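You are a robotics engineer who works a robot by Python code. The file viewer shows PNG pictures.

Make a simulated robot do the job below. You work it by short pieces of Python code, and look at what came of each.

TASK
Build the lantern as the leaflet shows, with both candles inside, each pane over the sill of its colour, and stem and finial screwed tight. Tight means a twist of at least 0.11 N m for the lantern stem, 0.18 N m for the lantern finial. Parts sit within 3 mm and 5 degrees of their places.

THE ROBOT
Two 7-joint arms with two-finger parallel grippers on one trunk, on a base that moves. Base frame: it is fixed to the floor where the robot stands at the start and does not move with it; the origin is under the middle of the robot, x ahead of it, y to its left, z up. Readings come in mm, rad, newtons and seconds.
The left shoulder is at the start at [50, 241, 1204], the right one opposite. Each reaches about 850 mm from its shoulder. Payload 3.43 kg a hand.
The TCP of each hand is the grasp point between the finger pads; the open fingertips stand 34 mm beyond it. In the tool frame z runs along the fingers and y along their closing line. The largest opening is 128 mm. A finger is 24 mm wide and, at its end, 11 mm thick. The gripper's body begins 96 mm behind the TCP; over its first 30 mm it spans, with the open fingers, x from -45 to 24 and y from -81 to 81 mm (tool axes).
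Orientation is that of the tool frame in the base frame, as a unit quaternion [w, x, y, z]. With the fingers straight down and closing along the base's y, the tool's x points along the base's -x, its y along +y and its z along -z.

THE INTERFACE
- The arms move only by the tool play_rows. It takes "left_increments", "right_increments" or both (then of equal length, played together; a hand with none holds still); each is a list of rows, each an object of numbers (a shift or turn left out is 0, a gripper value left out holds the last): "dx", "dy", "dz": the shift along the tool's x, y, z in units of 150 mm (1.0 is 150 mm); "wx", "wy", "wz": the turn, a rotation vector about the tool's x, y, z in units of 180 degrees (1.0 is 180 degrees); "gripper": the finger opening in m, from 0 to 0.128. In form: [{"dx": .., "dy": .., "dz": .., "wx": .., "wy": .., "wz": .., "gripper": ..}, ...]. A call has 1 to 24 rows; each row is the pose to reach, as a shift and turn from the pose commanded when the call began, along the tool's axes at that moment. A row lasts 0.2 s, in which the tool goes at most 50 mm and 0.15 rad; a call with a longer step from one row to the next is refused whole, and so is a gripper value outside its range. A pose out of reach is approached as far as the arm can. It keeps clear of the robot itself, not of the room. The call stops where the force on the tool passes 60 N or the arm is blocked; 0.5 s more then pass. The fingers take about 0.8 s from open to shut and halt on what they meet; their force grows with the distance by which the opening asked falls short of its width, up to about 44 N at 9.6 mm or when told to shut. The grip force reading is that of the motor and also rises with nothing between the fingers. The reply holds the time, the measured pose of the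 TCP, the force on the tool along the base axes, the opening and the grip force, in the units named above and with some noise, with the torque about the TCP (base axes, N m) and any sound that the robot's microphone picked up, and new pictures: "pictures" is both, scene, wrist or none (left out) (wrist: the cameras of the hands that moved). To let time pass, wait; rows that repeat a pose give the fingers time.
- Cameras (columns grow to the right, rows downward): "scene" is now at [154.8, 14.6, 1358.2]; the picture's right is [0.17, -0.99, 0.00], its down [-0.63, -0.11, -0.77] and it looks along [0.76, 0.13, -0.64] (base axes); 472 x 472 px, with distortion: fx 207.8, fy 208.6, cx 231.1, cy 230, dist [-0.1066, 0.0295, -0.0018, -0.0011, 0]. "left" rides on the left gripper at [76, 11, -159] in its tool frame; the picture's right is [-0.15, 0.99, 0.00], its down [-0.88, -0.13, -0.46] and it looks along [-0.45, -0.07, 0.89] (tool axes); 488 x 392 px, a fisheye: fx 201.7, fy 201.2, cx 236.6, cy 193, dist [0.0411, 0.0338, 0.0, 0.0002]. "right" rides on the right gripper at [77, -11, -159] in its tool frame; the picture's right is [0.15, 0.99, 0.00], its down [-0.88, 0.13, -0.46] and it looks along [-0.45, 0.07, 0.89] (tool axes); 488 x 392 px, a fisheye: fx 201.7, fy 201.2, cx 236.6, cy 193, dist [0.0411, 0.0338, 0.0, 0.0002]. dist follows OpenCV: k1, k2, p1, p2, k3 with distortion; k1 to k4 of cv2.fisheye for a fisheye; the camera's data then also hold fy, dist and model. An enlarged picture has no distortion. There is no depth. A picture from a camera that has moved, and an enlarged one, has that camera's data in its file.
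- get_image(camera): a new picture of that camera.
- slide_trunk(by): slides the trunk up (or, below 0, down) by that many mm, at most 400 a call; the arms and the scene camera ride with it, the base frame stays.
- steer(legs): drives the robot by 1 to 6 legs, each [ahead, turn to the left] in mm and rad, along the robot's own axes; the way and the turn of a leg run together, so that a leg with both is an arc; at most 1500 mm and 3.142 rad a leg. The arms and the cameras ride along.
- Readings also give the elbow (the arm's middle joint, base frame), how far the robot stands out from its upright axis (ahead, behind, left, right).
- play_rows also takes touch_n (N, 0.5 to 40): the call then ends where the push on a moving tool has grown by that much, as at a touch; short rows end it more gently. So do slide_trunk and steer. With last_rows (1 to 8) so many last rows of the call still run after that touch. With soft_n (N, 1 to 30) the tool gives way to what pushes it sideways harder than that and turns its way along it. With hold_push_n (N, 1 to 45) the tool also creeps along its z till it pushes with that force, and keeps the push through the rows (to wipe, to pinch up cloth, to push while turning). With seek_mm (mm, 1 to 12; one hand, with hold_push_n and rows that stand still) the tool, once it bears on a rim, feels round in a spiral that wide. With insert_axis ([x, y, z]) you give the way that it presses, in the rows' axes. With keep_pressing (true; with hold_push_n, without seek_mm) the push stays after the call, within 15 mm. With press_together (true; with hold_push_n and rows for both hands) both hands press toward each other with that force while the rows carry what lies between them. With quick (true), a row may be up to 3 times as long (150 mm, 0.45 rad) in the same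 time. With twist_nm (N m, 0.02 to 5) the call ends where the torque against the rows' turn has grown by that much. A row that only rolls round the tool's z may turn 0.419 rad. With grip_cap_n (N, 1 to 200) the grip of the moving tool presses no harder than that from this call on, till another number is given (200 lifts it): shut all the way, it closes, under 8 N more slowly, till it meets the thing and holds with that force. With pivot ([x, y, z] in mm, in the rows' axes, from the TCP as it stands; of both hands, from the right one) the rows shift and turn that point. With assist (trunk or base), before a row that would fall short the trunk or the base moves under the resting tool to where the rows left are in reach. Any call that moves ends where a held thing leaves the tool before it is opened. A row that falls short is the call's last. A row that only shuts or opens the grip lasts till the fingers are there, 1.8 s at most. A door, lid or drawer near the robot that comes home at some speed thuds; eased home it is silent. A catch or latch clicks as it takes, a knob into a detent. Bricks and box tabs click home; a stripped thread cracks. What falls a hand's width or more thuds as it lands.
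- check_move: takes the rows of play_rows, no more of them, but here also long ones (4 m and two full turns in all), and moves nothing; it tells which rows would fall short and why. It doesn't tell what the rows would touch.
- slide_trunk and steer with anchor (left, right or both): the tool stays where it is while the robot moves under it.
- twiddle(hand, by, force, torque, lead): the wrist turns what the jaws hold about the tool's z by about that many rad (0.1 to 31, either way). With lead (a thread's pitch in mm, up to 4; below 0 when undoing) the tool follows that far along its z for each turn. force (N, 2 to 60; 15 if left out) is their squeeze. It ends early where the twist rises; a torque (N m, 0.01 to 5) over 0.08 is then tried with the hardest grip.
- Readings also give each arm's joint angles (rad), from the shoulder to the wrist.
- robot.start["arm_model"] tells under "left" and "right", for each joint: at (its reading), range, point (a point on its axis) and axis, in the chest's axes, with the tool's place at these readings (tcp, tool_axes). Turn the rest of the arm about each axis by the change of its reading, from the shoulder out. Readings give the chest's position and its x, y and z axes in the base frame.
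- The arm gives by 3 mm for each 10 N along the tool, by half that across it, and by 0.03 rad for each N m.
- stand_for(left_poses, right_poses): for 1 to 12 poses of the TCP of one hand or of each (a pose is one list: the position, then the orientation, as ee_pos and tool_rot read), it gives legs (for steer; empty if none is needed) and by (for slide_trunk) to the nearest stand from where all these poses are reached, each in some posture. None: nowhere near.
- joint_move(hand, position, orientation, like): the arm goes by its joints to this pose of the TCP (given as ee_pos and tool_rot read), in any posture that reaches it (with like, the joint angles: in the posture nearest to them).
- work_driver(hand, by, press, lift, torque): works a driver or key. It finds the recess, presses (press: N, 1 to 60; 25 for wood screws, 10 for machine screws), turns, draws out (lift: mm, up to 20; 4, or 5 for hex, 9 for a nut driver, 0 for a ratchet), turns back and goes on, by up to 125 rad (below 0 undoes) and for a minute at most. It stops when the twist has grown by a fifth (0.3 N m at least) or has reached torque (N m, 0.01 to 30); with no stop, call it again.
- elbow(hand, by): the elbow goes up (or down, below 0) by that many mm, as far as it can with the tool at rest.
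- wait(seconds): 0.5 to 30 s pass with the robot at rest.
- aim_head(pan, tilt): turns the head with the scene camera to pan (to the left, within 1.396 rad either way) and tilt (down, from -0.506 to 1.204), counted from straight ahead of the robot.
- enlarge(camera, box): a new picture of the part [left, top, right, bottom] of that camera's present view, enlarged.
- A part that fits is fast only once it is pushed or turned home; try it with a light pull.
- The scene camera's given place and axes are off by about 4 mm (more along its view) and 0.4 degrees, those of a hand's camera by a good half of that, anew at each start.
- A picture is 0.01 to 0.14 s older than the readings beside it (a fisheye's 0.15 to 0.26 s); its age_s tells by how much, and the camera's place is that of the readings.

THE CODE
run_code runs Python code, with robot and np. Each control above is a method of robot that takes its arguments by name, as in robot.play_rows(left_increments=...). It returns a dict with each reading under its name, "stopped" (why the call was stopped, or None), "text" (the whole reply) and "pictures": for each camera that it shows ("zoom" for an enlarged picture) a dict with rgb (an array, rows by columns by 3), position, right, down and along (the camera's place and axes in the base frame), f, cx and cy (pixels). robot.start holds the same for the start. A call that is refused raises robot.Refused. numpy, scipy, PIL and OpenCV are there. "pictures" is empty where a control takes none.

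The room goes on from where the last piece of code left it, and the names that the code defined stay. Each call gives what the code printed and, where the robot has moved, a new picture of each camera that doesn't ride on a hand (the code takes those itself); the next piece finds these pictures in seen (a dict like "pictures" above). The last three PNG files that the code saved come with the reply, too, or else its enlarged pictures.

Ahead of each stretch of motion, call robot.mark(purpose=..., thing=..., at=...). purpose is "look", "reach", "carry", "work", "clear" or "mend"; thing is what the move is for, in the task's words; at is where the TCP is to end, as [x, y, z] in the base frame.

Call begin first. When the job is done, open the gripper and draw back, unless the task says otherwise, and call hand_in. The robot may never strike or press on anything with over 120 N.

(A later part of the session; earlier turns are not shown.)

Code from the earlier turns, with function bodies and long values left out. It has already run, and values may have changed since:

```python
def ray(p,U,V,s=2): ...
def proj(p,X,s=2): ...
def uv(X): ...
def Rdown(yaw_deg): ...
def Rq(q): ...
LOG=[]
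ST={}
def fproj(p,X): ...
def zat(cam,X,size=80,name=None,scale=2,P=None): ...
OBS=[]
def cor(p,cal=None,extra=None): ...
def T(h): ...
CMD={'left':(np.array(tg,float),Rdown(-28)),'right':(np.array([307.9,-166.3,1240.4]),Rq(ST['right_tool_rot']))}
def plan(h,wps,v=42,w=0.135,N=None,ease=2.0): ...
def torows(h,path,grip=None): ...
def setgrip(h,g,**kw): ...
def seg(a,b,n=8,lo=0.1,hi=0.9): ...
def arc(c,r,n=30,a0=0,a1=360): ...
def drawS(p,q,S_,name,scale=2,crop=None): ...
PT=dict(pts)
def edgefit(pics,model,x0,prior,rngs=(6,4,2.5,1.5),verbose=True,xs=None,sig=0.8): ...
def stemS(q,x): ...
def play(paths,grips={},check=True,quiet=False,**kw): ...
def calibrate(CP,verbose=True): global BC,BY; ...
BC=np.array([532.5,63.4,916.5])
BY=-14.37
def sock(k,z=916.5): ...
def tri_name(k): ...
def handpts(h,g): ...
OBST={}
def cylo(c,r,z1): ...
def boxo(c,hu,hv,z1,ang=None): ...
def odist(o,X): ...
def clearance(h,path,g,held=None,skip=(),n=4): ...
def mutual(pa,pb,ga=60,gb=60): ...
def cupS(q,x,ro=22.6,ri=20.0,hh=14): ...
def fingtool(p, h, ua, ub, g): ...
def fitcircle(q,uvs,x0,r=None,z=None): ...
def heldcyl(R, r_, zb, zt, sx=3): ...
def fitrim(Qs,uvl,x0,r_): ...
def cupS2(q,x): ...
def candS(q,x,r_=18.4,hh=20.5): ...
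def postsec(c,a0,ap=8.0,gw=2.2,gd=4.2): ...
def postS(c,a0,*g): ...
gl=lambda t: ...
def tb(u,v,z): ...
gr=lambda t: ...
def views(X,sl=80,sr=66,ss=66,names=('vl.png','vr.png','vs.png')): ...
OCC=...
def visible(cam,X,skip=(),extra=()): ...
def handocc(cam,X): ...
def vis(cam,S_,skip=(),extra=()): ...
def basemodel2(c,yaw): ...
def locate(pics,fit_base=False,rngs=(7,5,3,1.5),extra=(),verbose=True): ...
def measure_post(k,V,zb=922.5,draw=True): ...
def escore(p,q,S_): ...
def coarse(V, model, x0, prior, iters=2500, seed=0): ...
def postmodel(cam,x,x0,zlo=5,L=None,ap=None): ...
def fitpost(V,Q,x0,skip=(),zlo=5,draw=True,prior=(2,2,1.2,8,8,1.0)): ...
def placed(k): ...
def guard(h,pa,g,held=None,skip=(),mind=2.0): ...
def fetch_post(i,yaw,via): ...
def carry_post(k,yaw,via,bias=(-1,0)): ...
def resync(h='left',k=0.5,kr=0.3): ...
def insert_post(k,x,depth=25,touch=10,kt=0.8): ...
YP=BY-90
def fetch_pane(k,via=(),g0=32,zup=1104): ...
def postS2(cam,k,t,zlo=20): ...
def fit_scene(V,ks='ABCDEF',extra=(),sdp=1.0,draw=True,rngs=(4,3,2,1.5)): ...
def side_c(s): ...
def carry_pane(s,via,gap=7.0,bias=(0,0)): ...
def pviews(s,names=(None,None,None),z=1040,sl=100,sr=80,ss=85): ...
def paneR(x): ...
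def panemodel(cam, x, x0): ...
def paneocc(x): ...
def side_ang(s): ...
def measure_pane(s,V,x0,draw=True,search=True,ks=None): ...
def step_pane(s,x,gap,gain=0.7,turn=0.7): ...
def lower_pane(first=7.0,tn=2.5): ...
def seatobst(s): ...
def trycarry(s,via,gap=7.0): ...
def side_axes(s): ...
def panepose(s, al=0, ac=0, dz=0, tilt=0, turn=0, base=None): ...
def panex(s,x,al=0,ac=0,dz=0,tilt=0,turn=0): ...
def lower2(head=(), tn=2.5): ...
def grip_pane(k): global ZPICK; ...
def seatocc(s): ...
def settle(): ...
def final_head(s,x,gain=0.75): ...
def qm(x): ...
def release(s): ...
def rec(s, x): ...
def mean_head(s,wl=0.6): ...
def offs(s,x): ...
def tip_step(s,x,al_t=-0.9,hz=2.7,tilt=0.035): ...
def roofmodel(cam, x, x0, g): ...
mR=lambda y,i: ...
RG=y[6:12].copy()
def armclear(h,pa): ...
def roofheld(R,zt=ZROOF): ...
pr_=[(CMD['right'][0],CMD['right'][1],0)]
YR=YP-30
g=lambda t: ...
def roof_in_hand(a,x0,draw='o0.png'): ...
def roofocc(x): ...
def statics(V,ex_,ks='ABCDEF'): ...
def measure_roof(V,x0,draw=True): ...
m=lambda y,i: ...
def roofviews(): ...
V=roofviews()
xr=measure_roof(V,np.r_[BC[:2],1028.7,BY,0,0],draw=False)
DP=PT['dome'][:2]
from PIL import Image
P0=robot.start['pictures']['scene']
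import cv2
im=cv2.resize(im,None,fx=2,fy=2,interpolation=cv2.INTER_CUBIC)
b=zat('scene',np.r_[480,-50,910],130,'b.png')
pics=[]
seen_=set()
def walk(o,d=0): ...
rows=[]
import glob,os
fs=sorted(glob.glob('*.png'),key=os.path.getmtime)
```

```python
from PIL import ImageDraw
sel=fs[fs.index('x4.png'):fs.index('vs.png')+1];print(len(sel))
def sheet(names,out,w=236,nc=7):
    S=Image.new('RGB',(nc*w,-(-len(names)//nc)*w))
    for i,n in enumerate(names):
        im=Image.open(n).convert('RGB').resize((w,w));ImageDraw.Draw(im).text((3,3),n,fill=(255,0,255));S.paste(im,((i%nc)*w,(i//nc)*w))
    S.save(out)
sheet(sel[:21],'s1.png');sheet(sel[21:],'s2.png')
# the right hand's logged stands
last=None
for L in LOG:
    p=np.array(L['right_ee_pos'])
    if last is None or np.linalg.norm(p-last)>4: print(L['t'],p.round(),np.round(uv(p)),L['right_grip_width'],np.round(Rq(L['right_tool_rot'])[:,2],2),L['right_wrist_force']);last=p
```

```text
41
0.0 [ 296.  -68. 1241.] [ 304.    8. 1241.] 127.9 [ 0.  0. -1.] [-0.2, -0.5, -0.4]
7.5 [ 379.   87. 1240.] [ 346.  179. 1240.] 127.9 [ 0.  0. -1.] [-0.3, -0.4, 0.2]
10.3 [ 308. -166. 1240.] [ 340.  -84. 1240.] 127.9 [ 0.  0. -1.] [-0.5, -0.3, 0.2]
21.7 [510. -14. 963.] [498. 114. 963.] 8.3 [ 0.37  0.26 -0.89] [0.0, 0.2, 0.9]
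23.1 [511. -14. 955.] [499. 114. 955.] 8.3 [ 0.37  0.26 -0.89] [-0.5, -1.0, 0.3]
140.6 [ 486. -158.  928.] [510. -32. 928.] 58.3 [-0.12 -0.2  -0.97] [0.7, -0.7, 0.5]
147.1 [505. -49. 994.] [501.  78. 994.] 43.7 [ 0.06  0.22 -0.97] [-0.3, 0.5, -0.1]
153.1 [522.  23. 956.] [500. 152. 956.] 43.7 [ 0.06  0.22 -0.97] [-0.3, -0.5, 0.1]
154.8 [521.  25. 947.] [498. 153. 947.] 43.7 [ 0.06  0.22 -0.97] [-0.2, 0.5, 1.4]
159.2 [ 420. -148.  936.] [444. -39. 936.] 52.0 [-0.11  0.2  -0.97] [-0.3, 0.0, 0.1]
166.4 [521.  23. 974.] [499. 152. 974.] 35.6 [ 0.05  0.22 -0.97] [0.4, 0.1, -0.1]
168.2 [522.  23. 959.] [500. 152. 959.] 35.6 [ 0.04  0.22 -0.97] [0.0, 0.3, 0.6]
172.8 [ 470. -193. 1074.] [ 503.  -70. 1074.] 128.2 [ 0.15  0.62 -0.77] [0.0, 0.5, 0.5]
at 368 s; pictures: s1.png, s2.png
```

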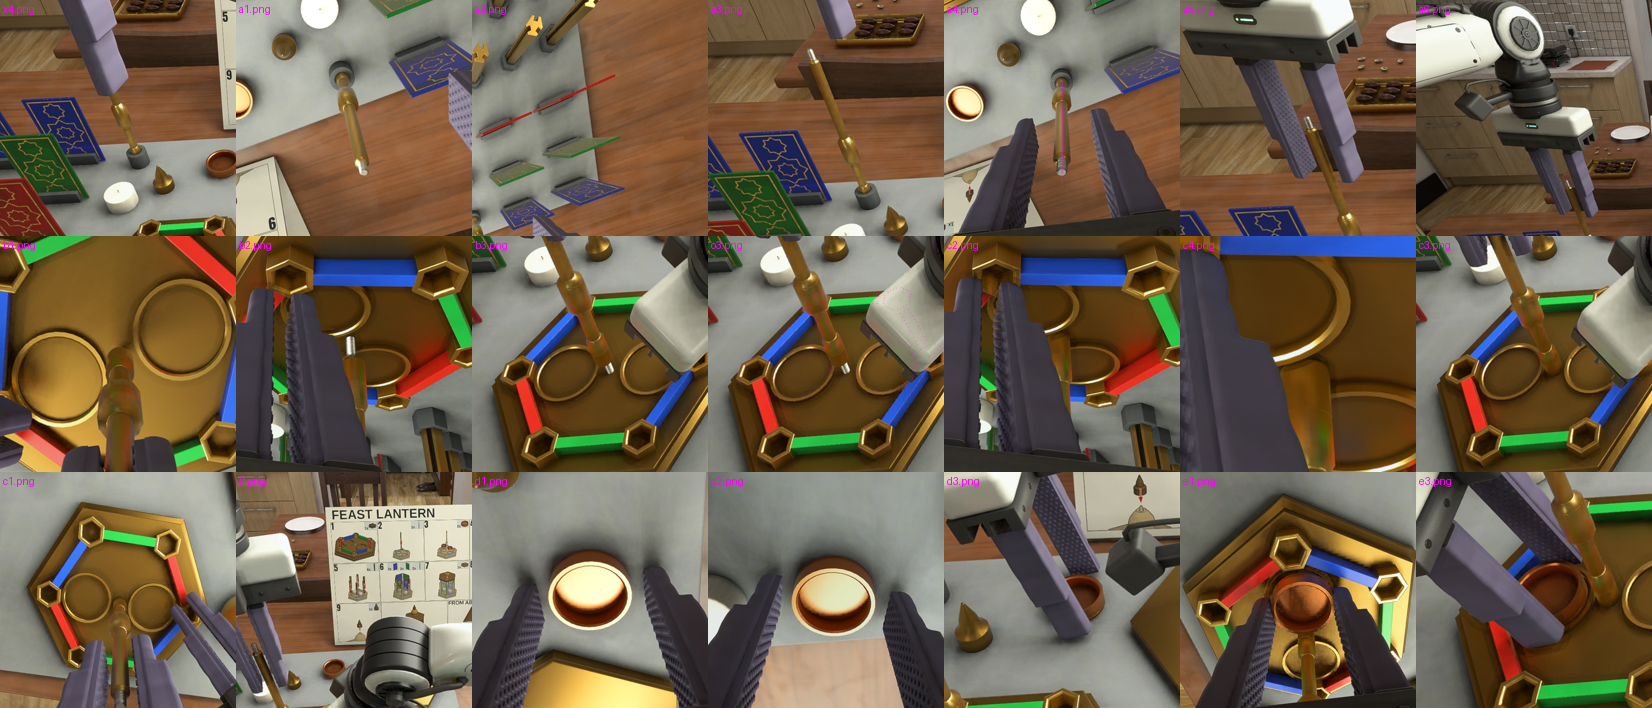

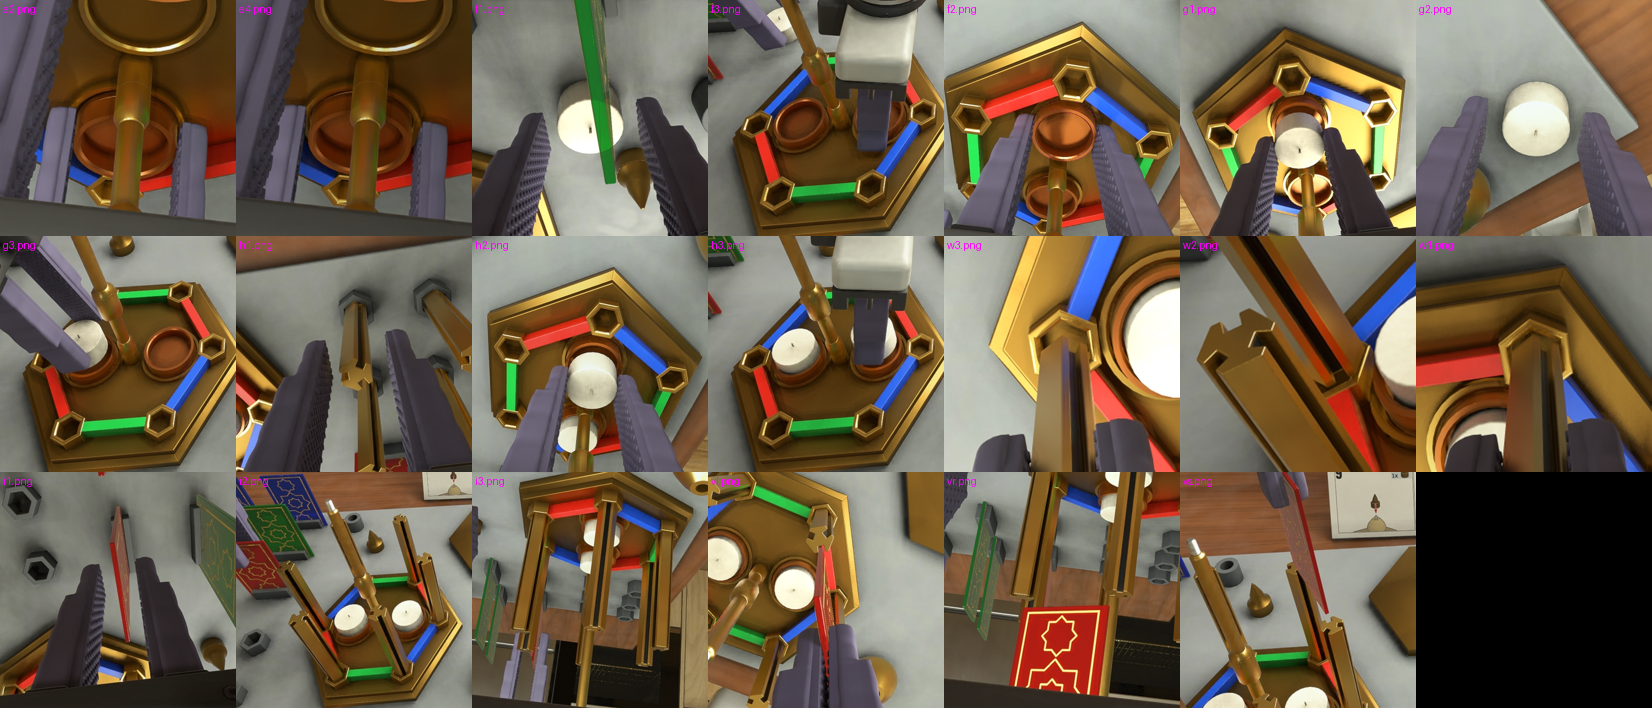

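```python
o,d=ray(cor(b),581,552);D0=o+d*(933.7-o[2])/d[2];print(D0,uv(D0))
VD=[zat('scene',np.r_[D0[:2],910],40,'a.png'),zat('right',np.r_[D0[:2],910],70,'b.png')]
def revsil(cam,c,prof,n=5):
    # outline of an upright turned part; prof: (z, r) pairs from the foot
    out=[];v=np.array(cam)-np.array(c);a0=np.arctan2(v[1],v[0]);D=np.hypot(v[0],v[1]);P=np.array(prof,float)
    P_=[]
    for (z0,r0),(z1,r1) in zip(P[:-1],P[1:]):
        k=(r1-r0)/(z1-z0);cs=(r0+k*(v[2]-z0))/D
        if abs(cs)<0.995:
            for s_ in(1,-1):
                a=a0+s_*np.arccos(cs);e=np.array([np.cos(a),np.sin(a),0]);out.append(seg(c+e*r0+[0,0,z0],c+e*r1+[0,0,z1],n,0.15,0.85))
    return np.vstack(out) if out else np.zeros((0,6))
m=lambda y,i:(cor(VD[i]),np.vstack([arc(y[:3],y[3],24),arc(y[:3],y[4],18)]))
y=coarse(VD,m,np.r_[D0,9.5,5.5],[2,2,1.5,.6,.5],iters=1500);y=edgefit(VD,m,np.r_[D0,9.5,5.5],[3,3,2,1,1],xs=y,rngs=(4,3,2));print(y,uv(y[:3]));DT=y.copy()
for i,p in enumerate(VD):
    S_=np.vstack([m(y,i)[1]]+[arc(np.r_[y[:2],z],28.5,40) for z in(905,)]);drawS(p,cor(p),S_,f'o{i}.png')
```

```text
[427.99 -63.58 933.7 ] [430.35  44.86 933.7 ]
edges [42, 24] median res px 0.24
[427.93 -63.32 933.73  10.02   5.51] [430.23  45.09 933.73]
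at 368 s; pictures: b.png, o0.png, o1.png
```

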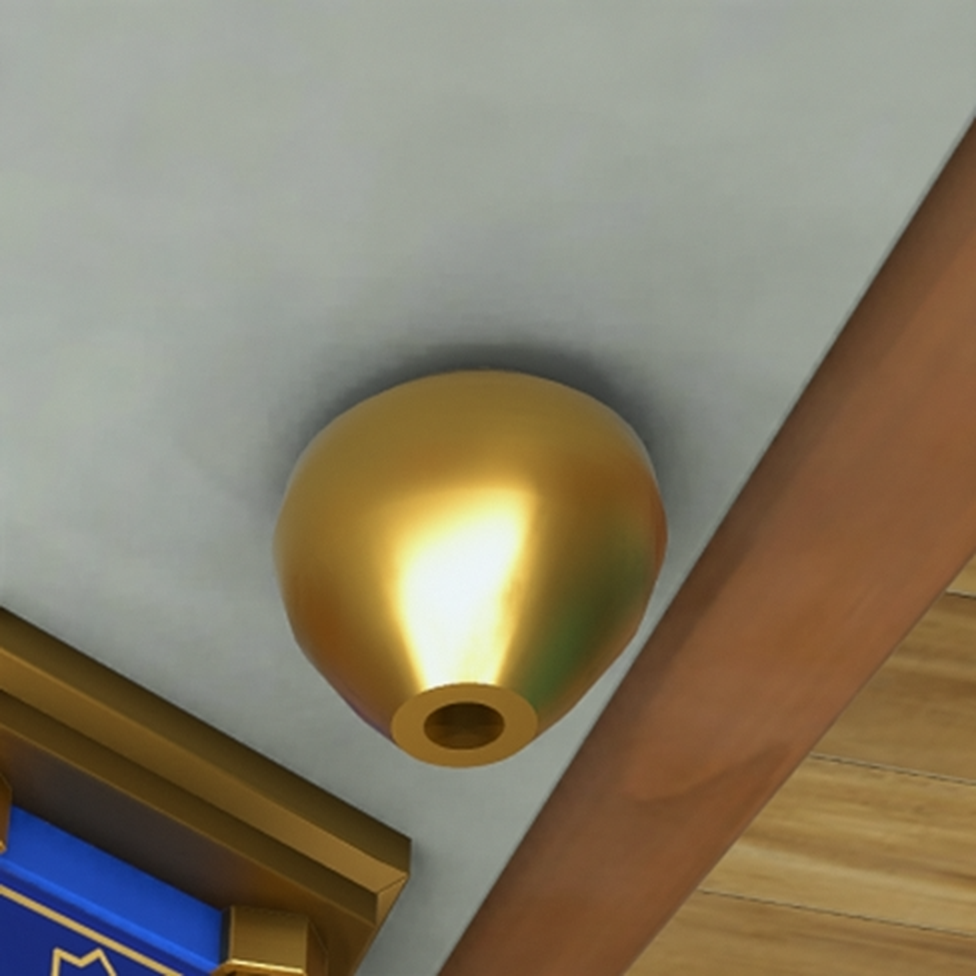

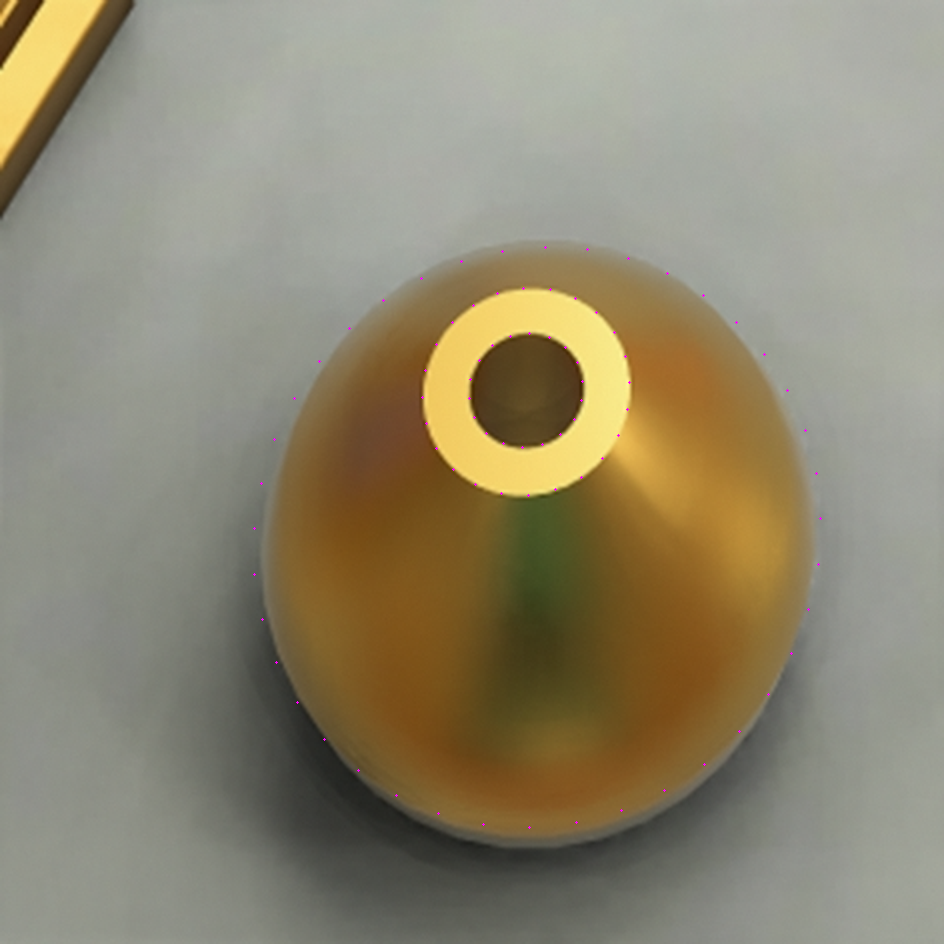

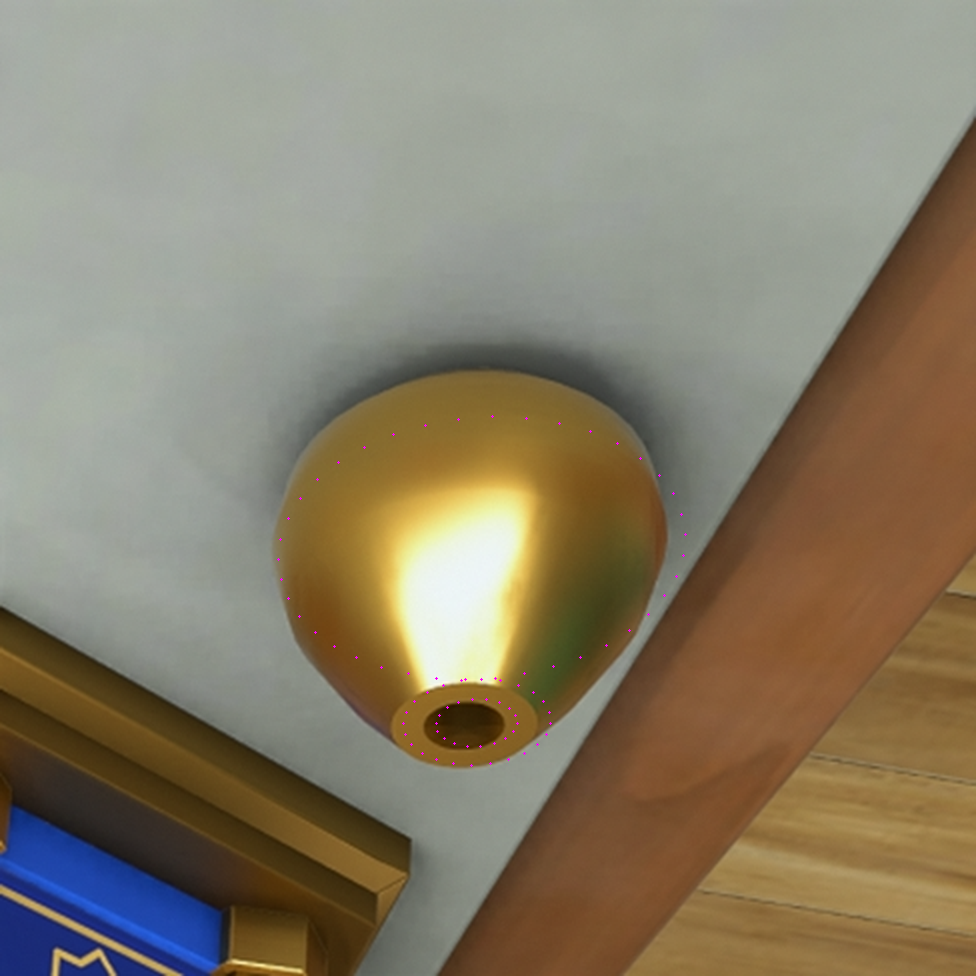

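```python
DP=np.array([428.9,-63.5]);OBST['dome']=cylo(DP,28.5,934);ZD=931.0
p0,R0=CMD['left']
for yw in(YR,YR+15,YP):
    R=Rdown(yw);d=np.r_[DP-p0[:2],0];d/=np.linalg.norm(d)
    wl=[(p0+d*35+[0,0,8],R0,15),(np.r_[DP,1100],R,48),(np.r_[DP,ZD],R)]
    pa=plan('left',wl,v=36);g=lambda t:56 if t<0.5 else 76
    clearance('left',pa,g,skip=('knob',));mutual(pa,pr_*len(pa),76,128);armclear('left',pa);print(robot.check_move(left_increments=torows('left',pa[:24]))['text'][:200])
```

```text
left 12 rows; nearest [('roofC', (4.7, 0.32)), ('dome', (9.5, 3.0)), ('roofB', (16.7, 0.32)), ('stem', (22.5, 0.32))]
mutual [191, 171, 147, 120, 88, 63, 59, 52, 32, 27, 26, 27]
arm clear [(152, 0), (158, 0), (163, 0), (169, 0), (175, 0), (167, 0), (145, 0), (121, 0), (98, 0), (79, 0), (68, 0), (64, 0)] q end [ 1.96  0.37 -2.16  2.06  1.72 -1.02 -0.3 ]
every row is in reach
left 12 rows; nearest [('roofC', (4.7, 0.32)), ('dome', (9.5, 2.87)), ('roofB', (16.7, 0.32)), ('stem', (22.5, 0.32))]
mutual [191, 171, 149, 126, 96, 74, 69, 60, 40, 36, 36, 36]
arm clear [(152, 0), (158, 0), (163, 0), (170, 0), (177, 0), (169, 0), (147, 0), (123, 0), (101, 0), (82, 0), (72, 0), (68, 0)] q end [ 1.99  0.35 -2.19  2.06  1.74 -0.99 -0.05]
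every row is in reach
left 12 rows; nearest [('roofC', (4.8, 0.34)), ('dome', (9.5, 2.86)), ('roofB', (16.8, 0.34)), ('stem', (22.6, 0.34))]
mutual [190, 169, 152, 134, 108, 86, 79, 67, 46, 40, 40, 41]
arm clear [(152, 0), (159, 0), (163, 0), (170, 0), (178, 0), (176, 0), (155, 0), (130, 0), (106, 0), (87, 0), (75, 0), (72, 0)] q end [ 2.02  0.33 -2.23  2.06  1.77 -0.95  0.2 ]
every row is in reach
at 368 s; pictures: scene
```

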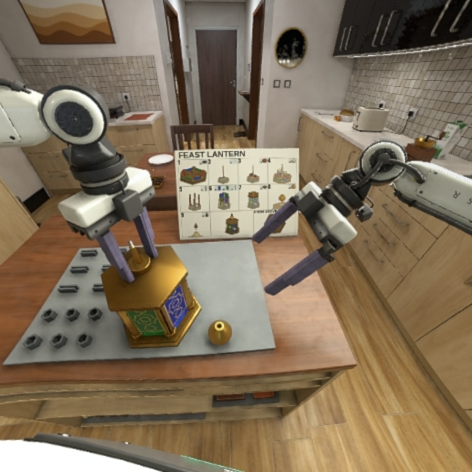

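```python
robot.mark(purpose='reach',thing='dome',at=[429,-63,931])
r=play({'left':pa},{'left':g});settle();resync()
def dome_in_hand(X0,draw='o0.png',size=130):
    a=zat('left',np.array(X0)-[0,0,15],size);q=cor(a);m=lambda y,i:(q,np.vstack([arc(y[:3],10.0,24),arc(y[:3],5.5,18)]))
    y=coarse([a],m,X0,[2.5,2.5,1.0],iters=1200);y=edgefit([a],m,X0,[3,3,1.0],xs=y,rngs=(3,2))
    p,R=T('left');drawS(a,q,np.vstack([m(y,0)[1],arc(y-[0,0,30],28,40)]),draw);print('dome top',y,'in tool',R.T@(y-p));return y,R.T@(y-p)
yd,dt=dome_in_hand(np.r_[DP,933.7]);b=zat('right',np.r_[DP,915],90,'b.png')
```

```text
left pos [427.7 -63.7 930. ] err [-1.2 -0.2 -1. ] rot err mrad [ 4.4  0.9 -0.2] F [-0.5, 0.5, 0.1] M [-0.01, 0.01, -0.03] w 75.9 gf 0.1 q [ 2.02  0.33 -2.22  2.06  1.76 -0.96  0.21]
t 371.1 chest [78.8, 35.8, 1217.9] | left joints allow a turn about the tool's z of: [3.142, -2.967]
edges [42] median res px 0.05
dome top [428.04 -62.01 934.25] in tool [ 1.73 -0.1  -3.95]
at 372 s; pictures: scene, o0.png, b.png
```

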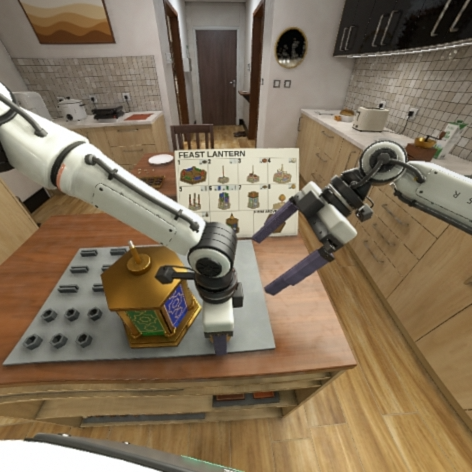

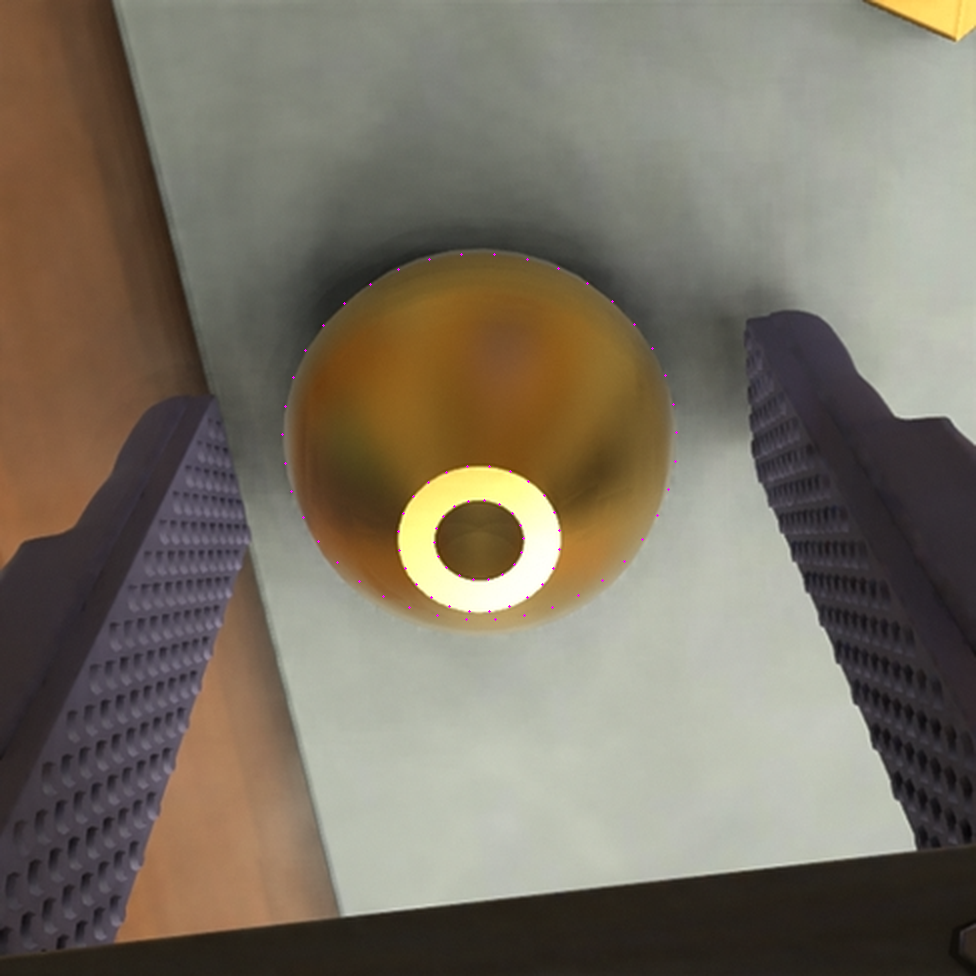

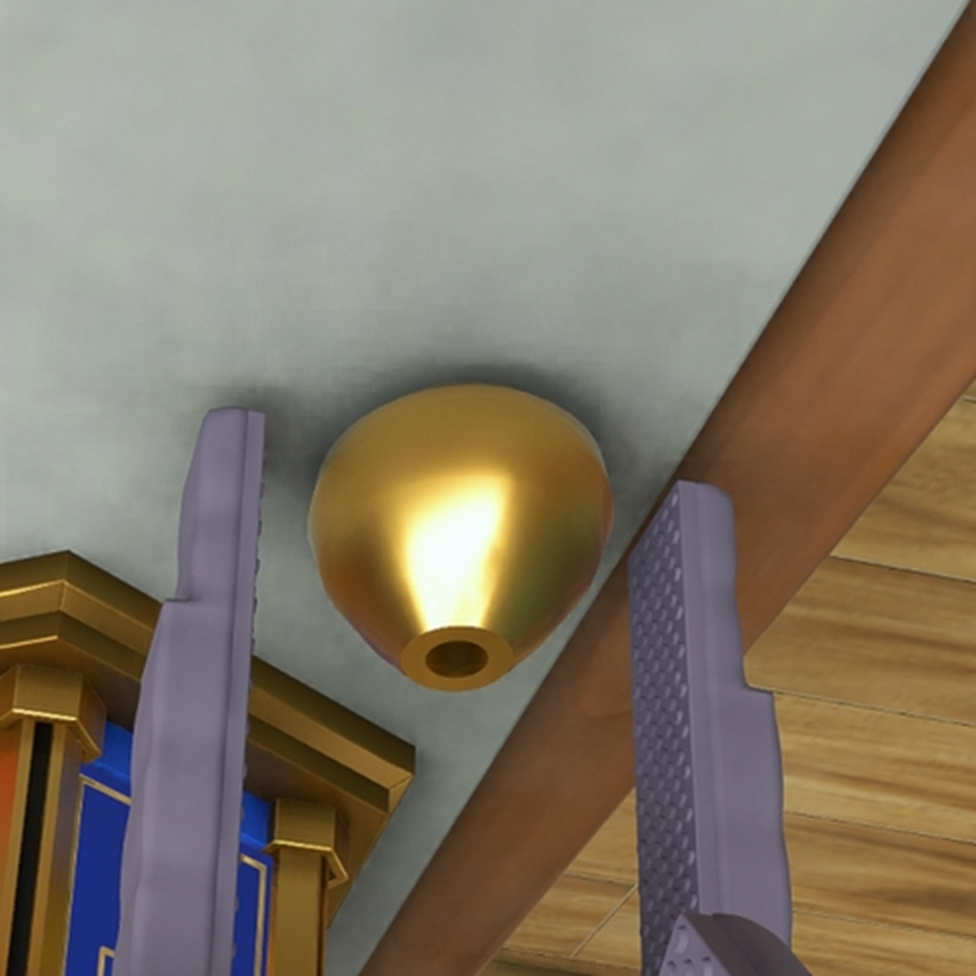

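```python
r=setgrip('left',0);settle();yd,dt=dome_in_hand(yd);del OBST['dome']
assert 50<ST['left_grip_width']<58
p0,R=CMD['left'];DH=46.8;zb=dt[2]+DH
heldD=np.array([np.r_[dt[:2]+r_*np.array([np.cos(a),np.sin(a)]),zb-z,0] for a in np.radians(np.arange(0,360,30)) for z,r_ in[(0,10),(0,21),(8,26),(17,28)]])
tgt=np.r_[BC[:2]+[0,0.4]-(R@np.r_[dt[:2],0])[:2],1133.5+zb];d=np.r_[tgt[:2]-p0[:2],0];d/=np.linalg.norm(d)
wl=[(p0+[0,0,40],R,20),(np.r_[(p0+d*25)[:2],tgt[2]+20],R,90),(tgt+[0,0,16],R,12),(tgt,R)]
pa=plan('left',wl,v=34);guard('left',pa,55,heldD);mutual(pa,pr_*len(pa),56,128)
robot.mark(purpose='carry',thing='dome',at=[532,63,round(1073+zb)])
r=play({'left':pa});settle();print(ST['left_wrist_force'])
V=[zat('left',np.r_[BC[:2],1130],200,'a.png'),zat('scene',np.r_[BC[:2],1125],90,'b.png')]
```

```text
left pos [427.8 -63.7 930.4] err [-0.5  -0.1  -0.25] rot err mrad [ 3.1  0.6 -0.1] F [-0.7, 0.2, -0.4] M [-0.02, 0.02, 0.01] w 53.8 gf 32.8 q [ 2.02  0.33 -2.22  2.07  1.76 -0.96  0.21]
t 372.8 chest [78.9, 35.7, 1217.9] | left joints allow a turn about the tool's z of: [3.142, -2.967]
edges [42] median res px 0.12
dome top [429.   -62.13 934.11] in tool [ 1.83  0.77 -3.7 ]
14 rows; nearest [('stem', (6.4, 4.0)), ('roofB', (31.3, 0.29)), ('roofA', (32.7, 1.43)), ('roofC', (36.6, 0.29))]
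mutual [39, 40, 59, 81, 84, 87, 101, 127, 158, 186, 211, 234, 239, 237]
left pos [ 531.2   62.  1176.8] err [-0.1  -0.22  0.2 ] rot err mrad [ 3.1  0.6 -0.1] F [0.0, 0.1, -0.4] M [-0.01, -0.02, 0.02] w 53.8 gf 33.5 q [ 2.44  0.88 -2.    1.91  2.15 -1.66 -0.39]
t 376.6 chest [78.8, 35.7, 1217.8] | left joints allow a turn about the tool's z of: [2.793, -3.665]
[-0.3, 0.0, -0.3]
at 377 s; pictures: scene, o0.png, a.png, b.png
```

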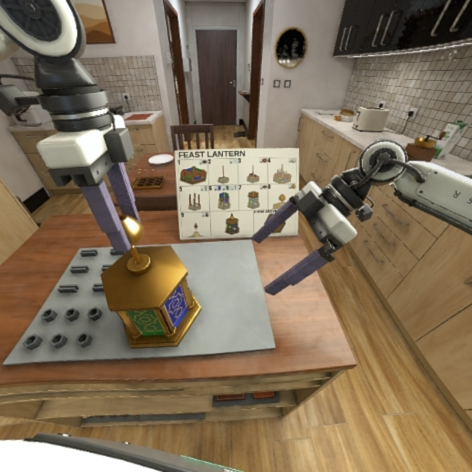

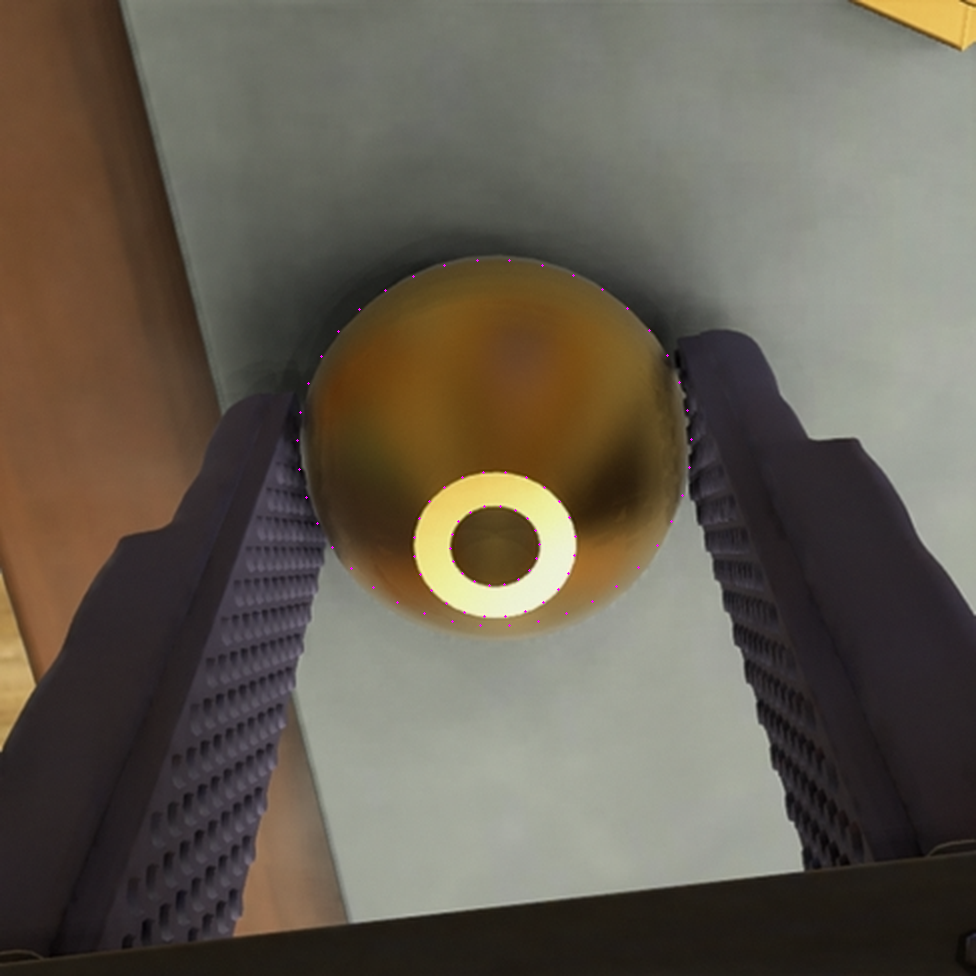

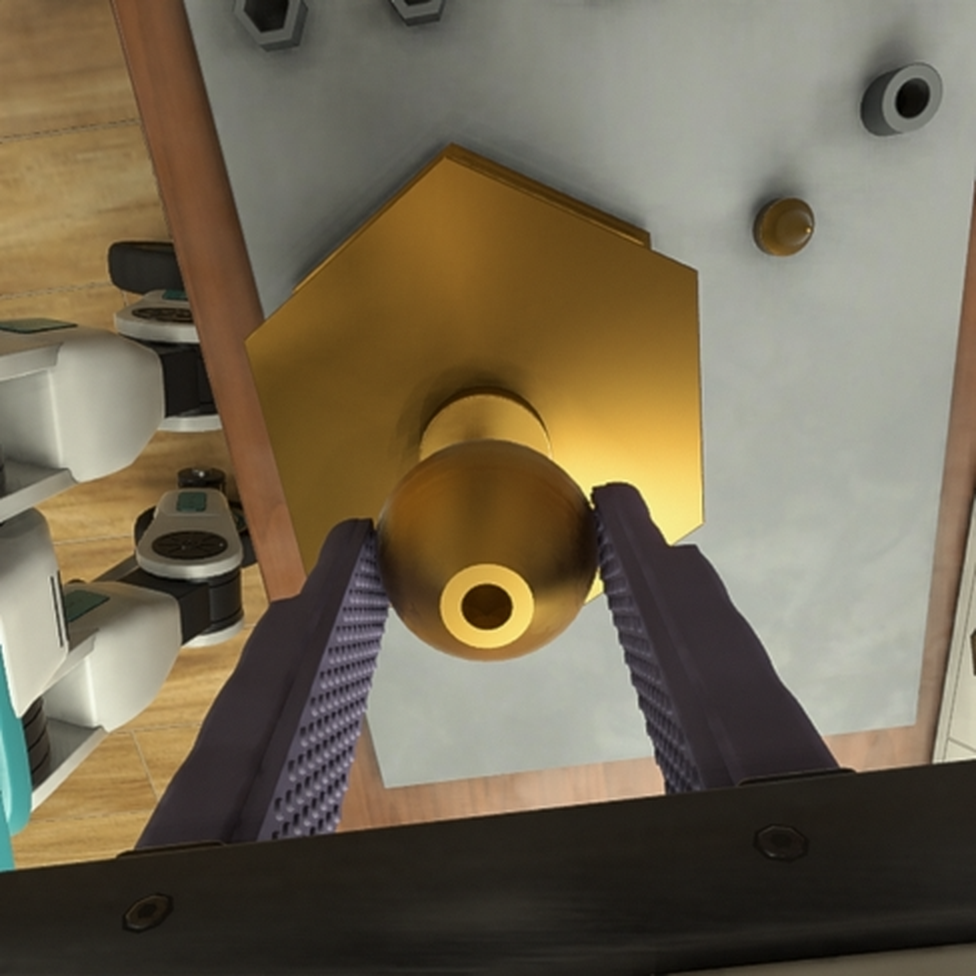

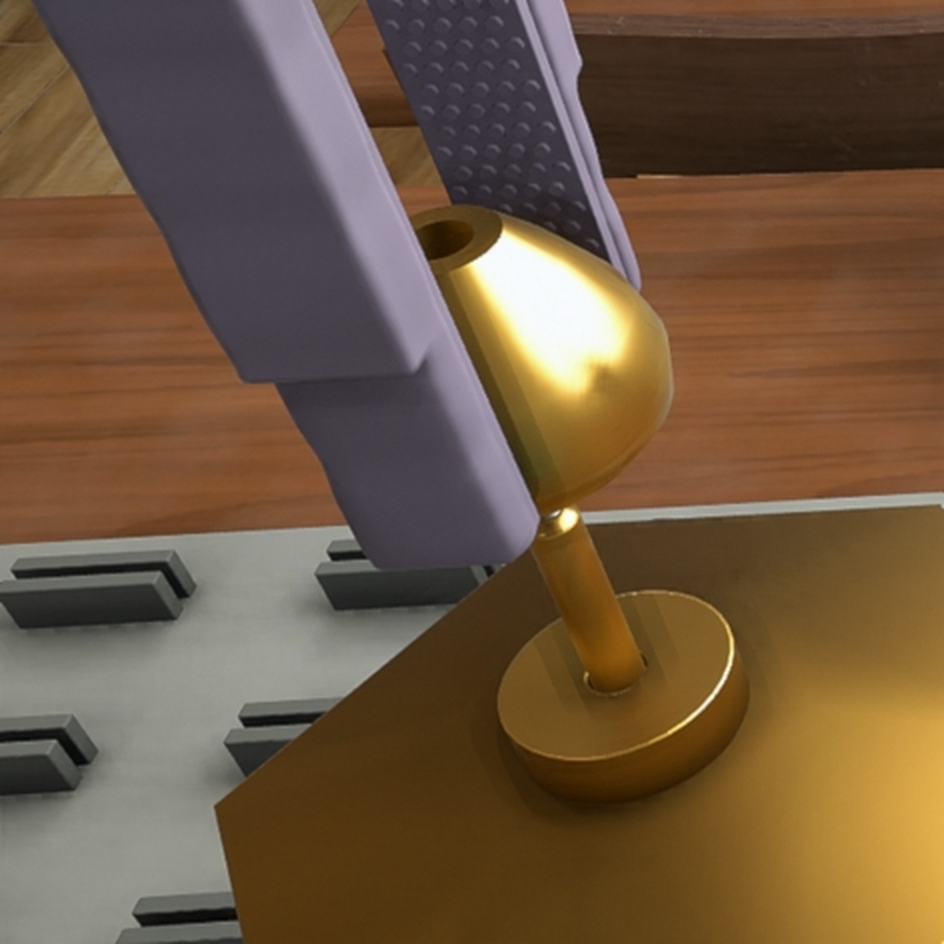

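```python
RF=np.r_[BC[:2]+[0.3,0.2],1029.2,BY-0.1,0,0]
def measure_part(V,model,x0,prior,ex_,more=None,draw=True):
    x0=np.array(x0,float);n=len(V);k=len(x0);SS=[];mk=[]
    for p in V:
        M=roofmodel(p['position'],RF,RF,RG)
        if more: M=np.vstack([M,more(p['position'])])
        SS.append(M[handocc(p['position'],M[:,:3])&visible(p['position'],M[:,:3],tuple(OCC),ex_)]);mk.append(handocc(p['position'],model(p['position'],x0)[:,:3]))
    cam=lambda y,i:cor(V[i],extra=y[k+6*i:k+6*i+6]);ys=np.r_[x0,np.zeros(6*n)]
    for i,p in enumerate(V): ys[k+6*i:k+3+6*i]=coarse([p],lambda e,_:(cor(p,extra=np.r_[e,0,0,0]),SS[i]),np.zeros(3),[1.5,1.5,1.2],iters=600)
    Q=[cam(ys,i) for i in range(n)]
    ys[:k]=coarse(V,lambda x,i:(Q[i],model(V[i]['position'],x)[mk[i]]),x0,prior,iters=1200)
    m=lambda y,i:(cam(y,i),np.vstack([SS[i],model(V[i]['position'],y[:k])[mk[i]]]))
    y=edgefit(V,m,np.r_[x0,np.zeros(6*n)],np.r_[np.array(prior)*1.5,[1,1,1,1.5,1.5,1.5]*n],rngs=(3,2,1.5),xs=ys)
    if draw:
        for i,p in enumerate(V): drawS(p,*m(y,i),f'o{i}.png')
    print('offset from the roof axis',y[:2]-RF[:2],'z %.2f'%y[2],y[3:k],'sd',edgefit.sd[:k]);return y[:k]
ring=lambda cam,y:np.vstack([arc(y[:3],10.0,24),arc(y[:3],5.5,18)])
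V=[zat('left',np.r_[BC[:2],1110],170),zat('scene',np.r_[BC[:2],1095],120)]
yd=measure_part(V,ring,np.r_[BC[:2],1180.5],[1.5,1.5,1.5],[(BC,28,1133,1170),(BC,5,1075,1129)])
```

```text
edges [106, 140] median res px 0.25
offset from the roof axis [-0.49 -1.52] z 1178.94 [] sd [0.19 0.16 0.2 ]
at 377 s; pictures: o0.png, o1.png
```

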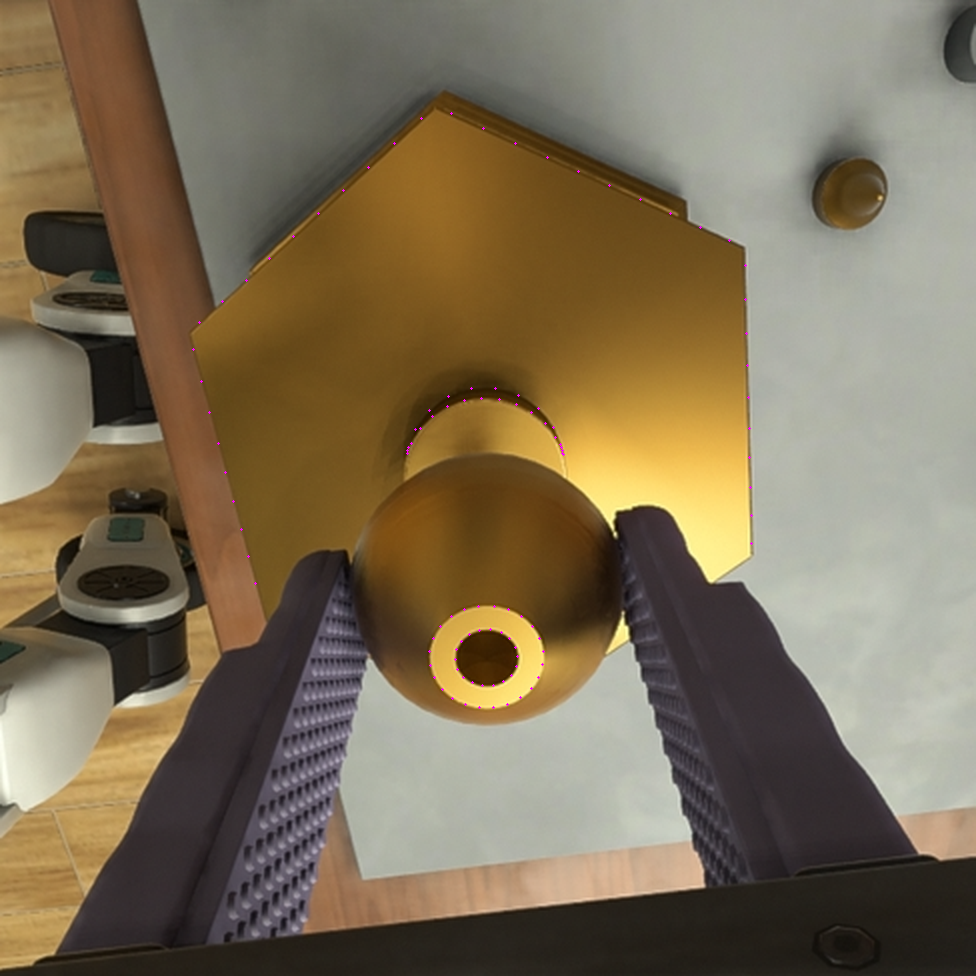

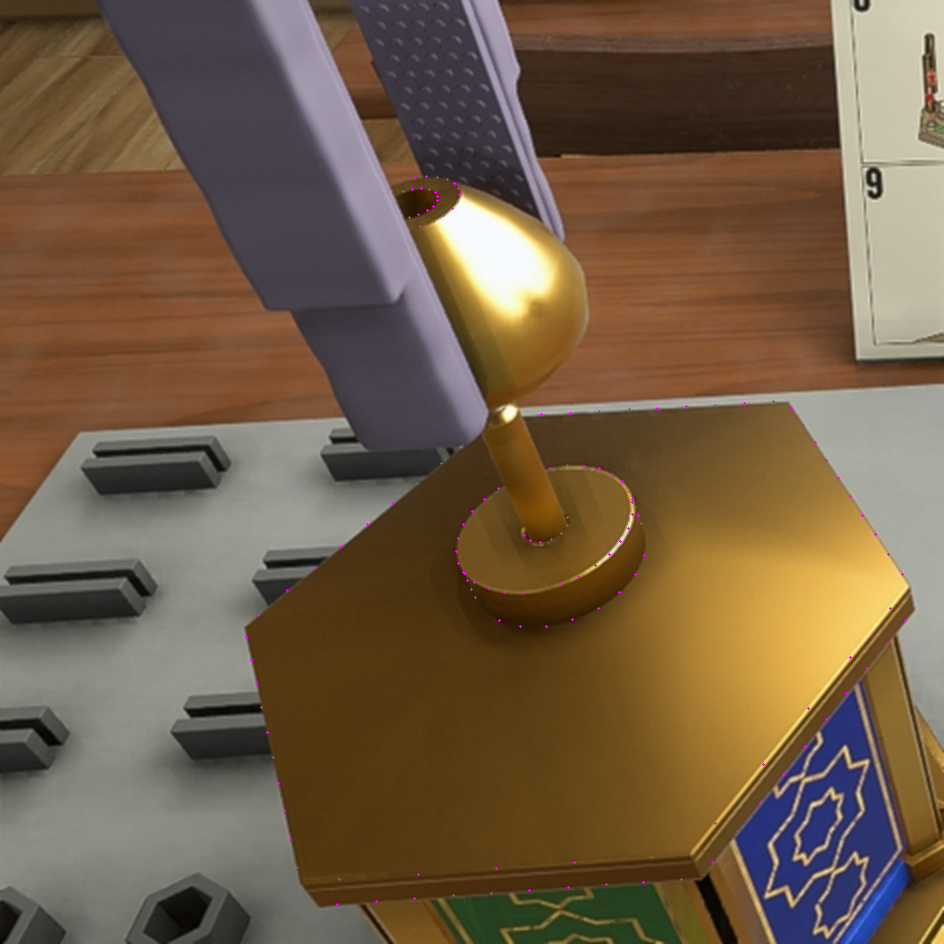

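```python
p,R=CMD['left'];dz0=p[2]-(yd[2]-DH)
zs=[1130.5,1127,1123,1119,1115,1111,1107,1098,1086,1077,1074.8,1073.2,1071.7,1070.2,1068.7]
pa=[(np.r_[p[:2]+np.array([0.25,1.2])*min(1,0.8+i),z+dz0],R,0) for i,z in enumerate(zs)]
r=play({'left':pa},touch_n=5);settle();print(ST['left_wrist_force'],ST['left_ft_torque'],T('left')[0][2]-dz0)
V=[zat('left',np.r_[BC[:2],1085],190),zat('scene',np.r_[BC[:2],1075],120)];c=zat('right',np.r_[BC[:2],1060],80,'c.png')
yd=measure_part(V,ring,np.r_[BC[:2],T('left')[0][2]-dz0+DH],[1,1,1.5],[(BC,28,1078,1105),(BC,5,1075,1129)])
```

```text
left pos [ 531.7   62.5 1117.4] err [ 0.15 -0.92  0.  ] rot err mrad [ 2.7 -2.2 -0.1] F [-0.6, -0.1, 0.2] M [0.02, 0.0, 0.03] w 53.8 gf 33.1 q [ 2.35  0.93 -2.05  2.02  2.04 -1.54 -0.35]
t 381.3 chest [80.4, 35.7, 1218.8] | left joints allow a turn about the tool's z of: [2.618, -3.491] ; stopped in row 15 (left hand): the force on the tool changed by as much as was asked; the commanded pose now lies on the row's line, as far along as the tool got
[1.1, -0.5, 0.5] [0.01, 0.03, 0.0] 1072.9428315955317
edges [89, 91] median res px 0.23
offset from the roof axis [-0.01 -0.23] z 1119.26 [] sd [0.16 0.14 0.21]
at 382 s; pictures: scene, c.png, o0.png, o1.png
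```

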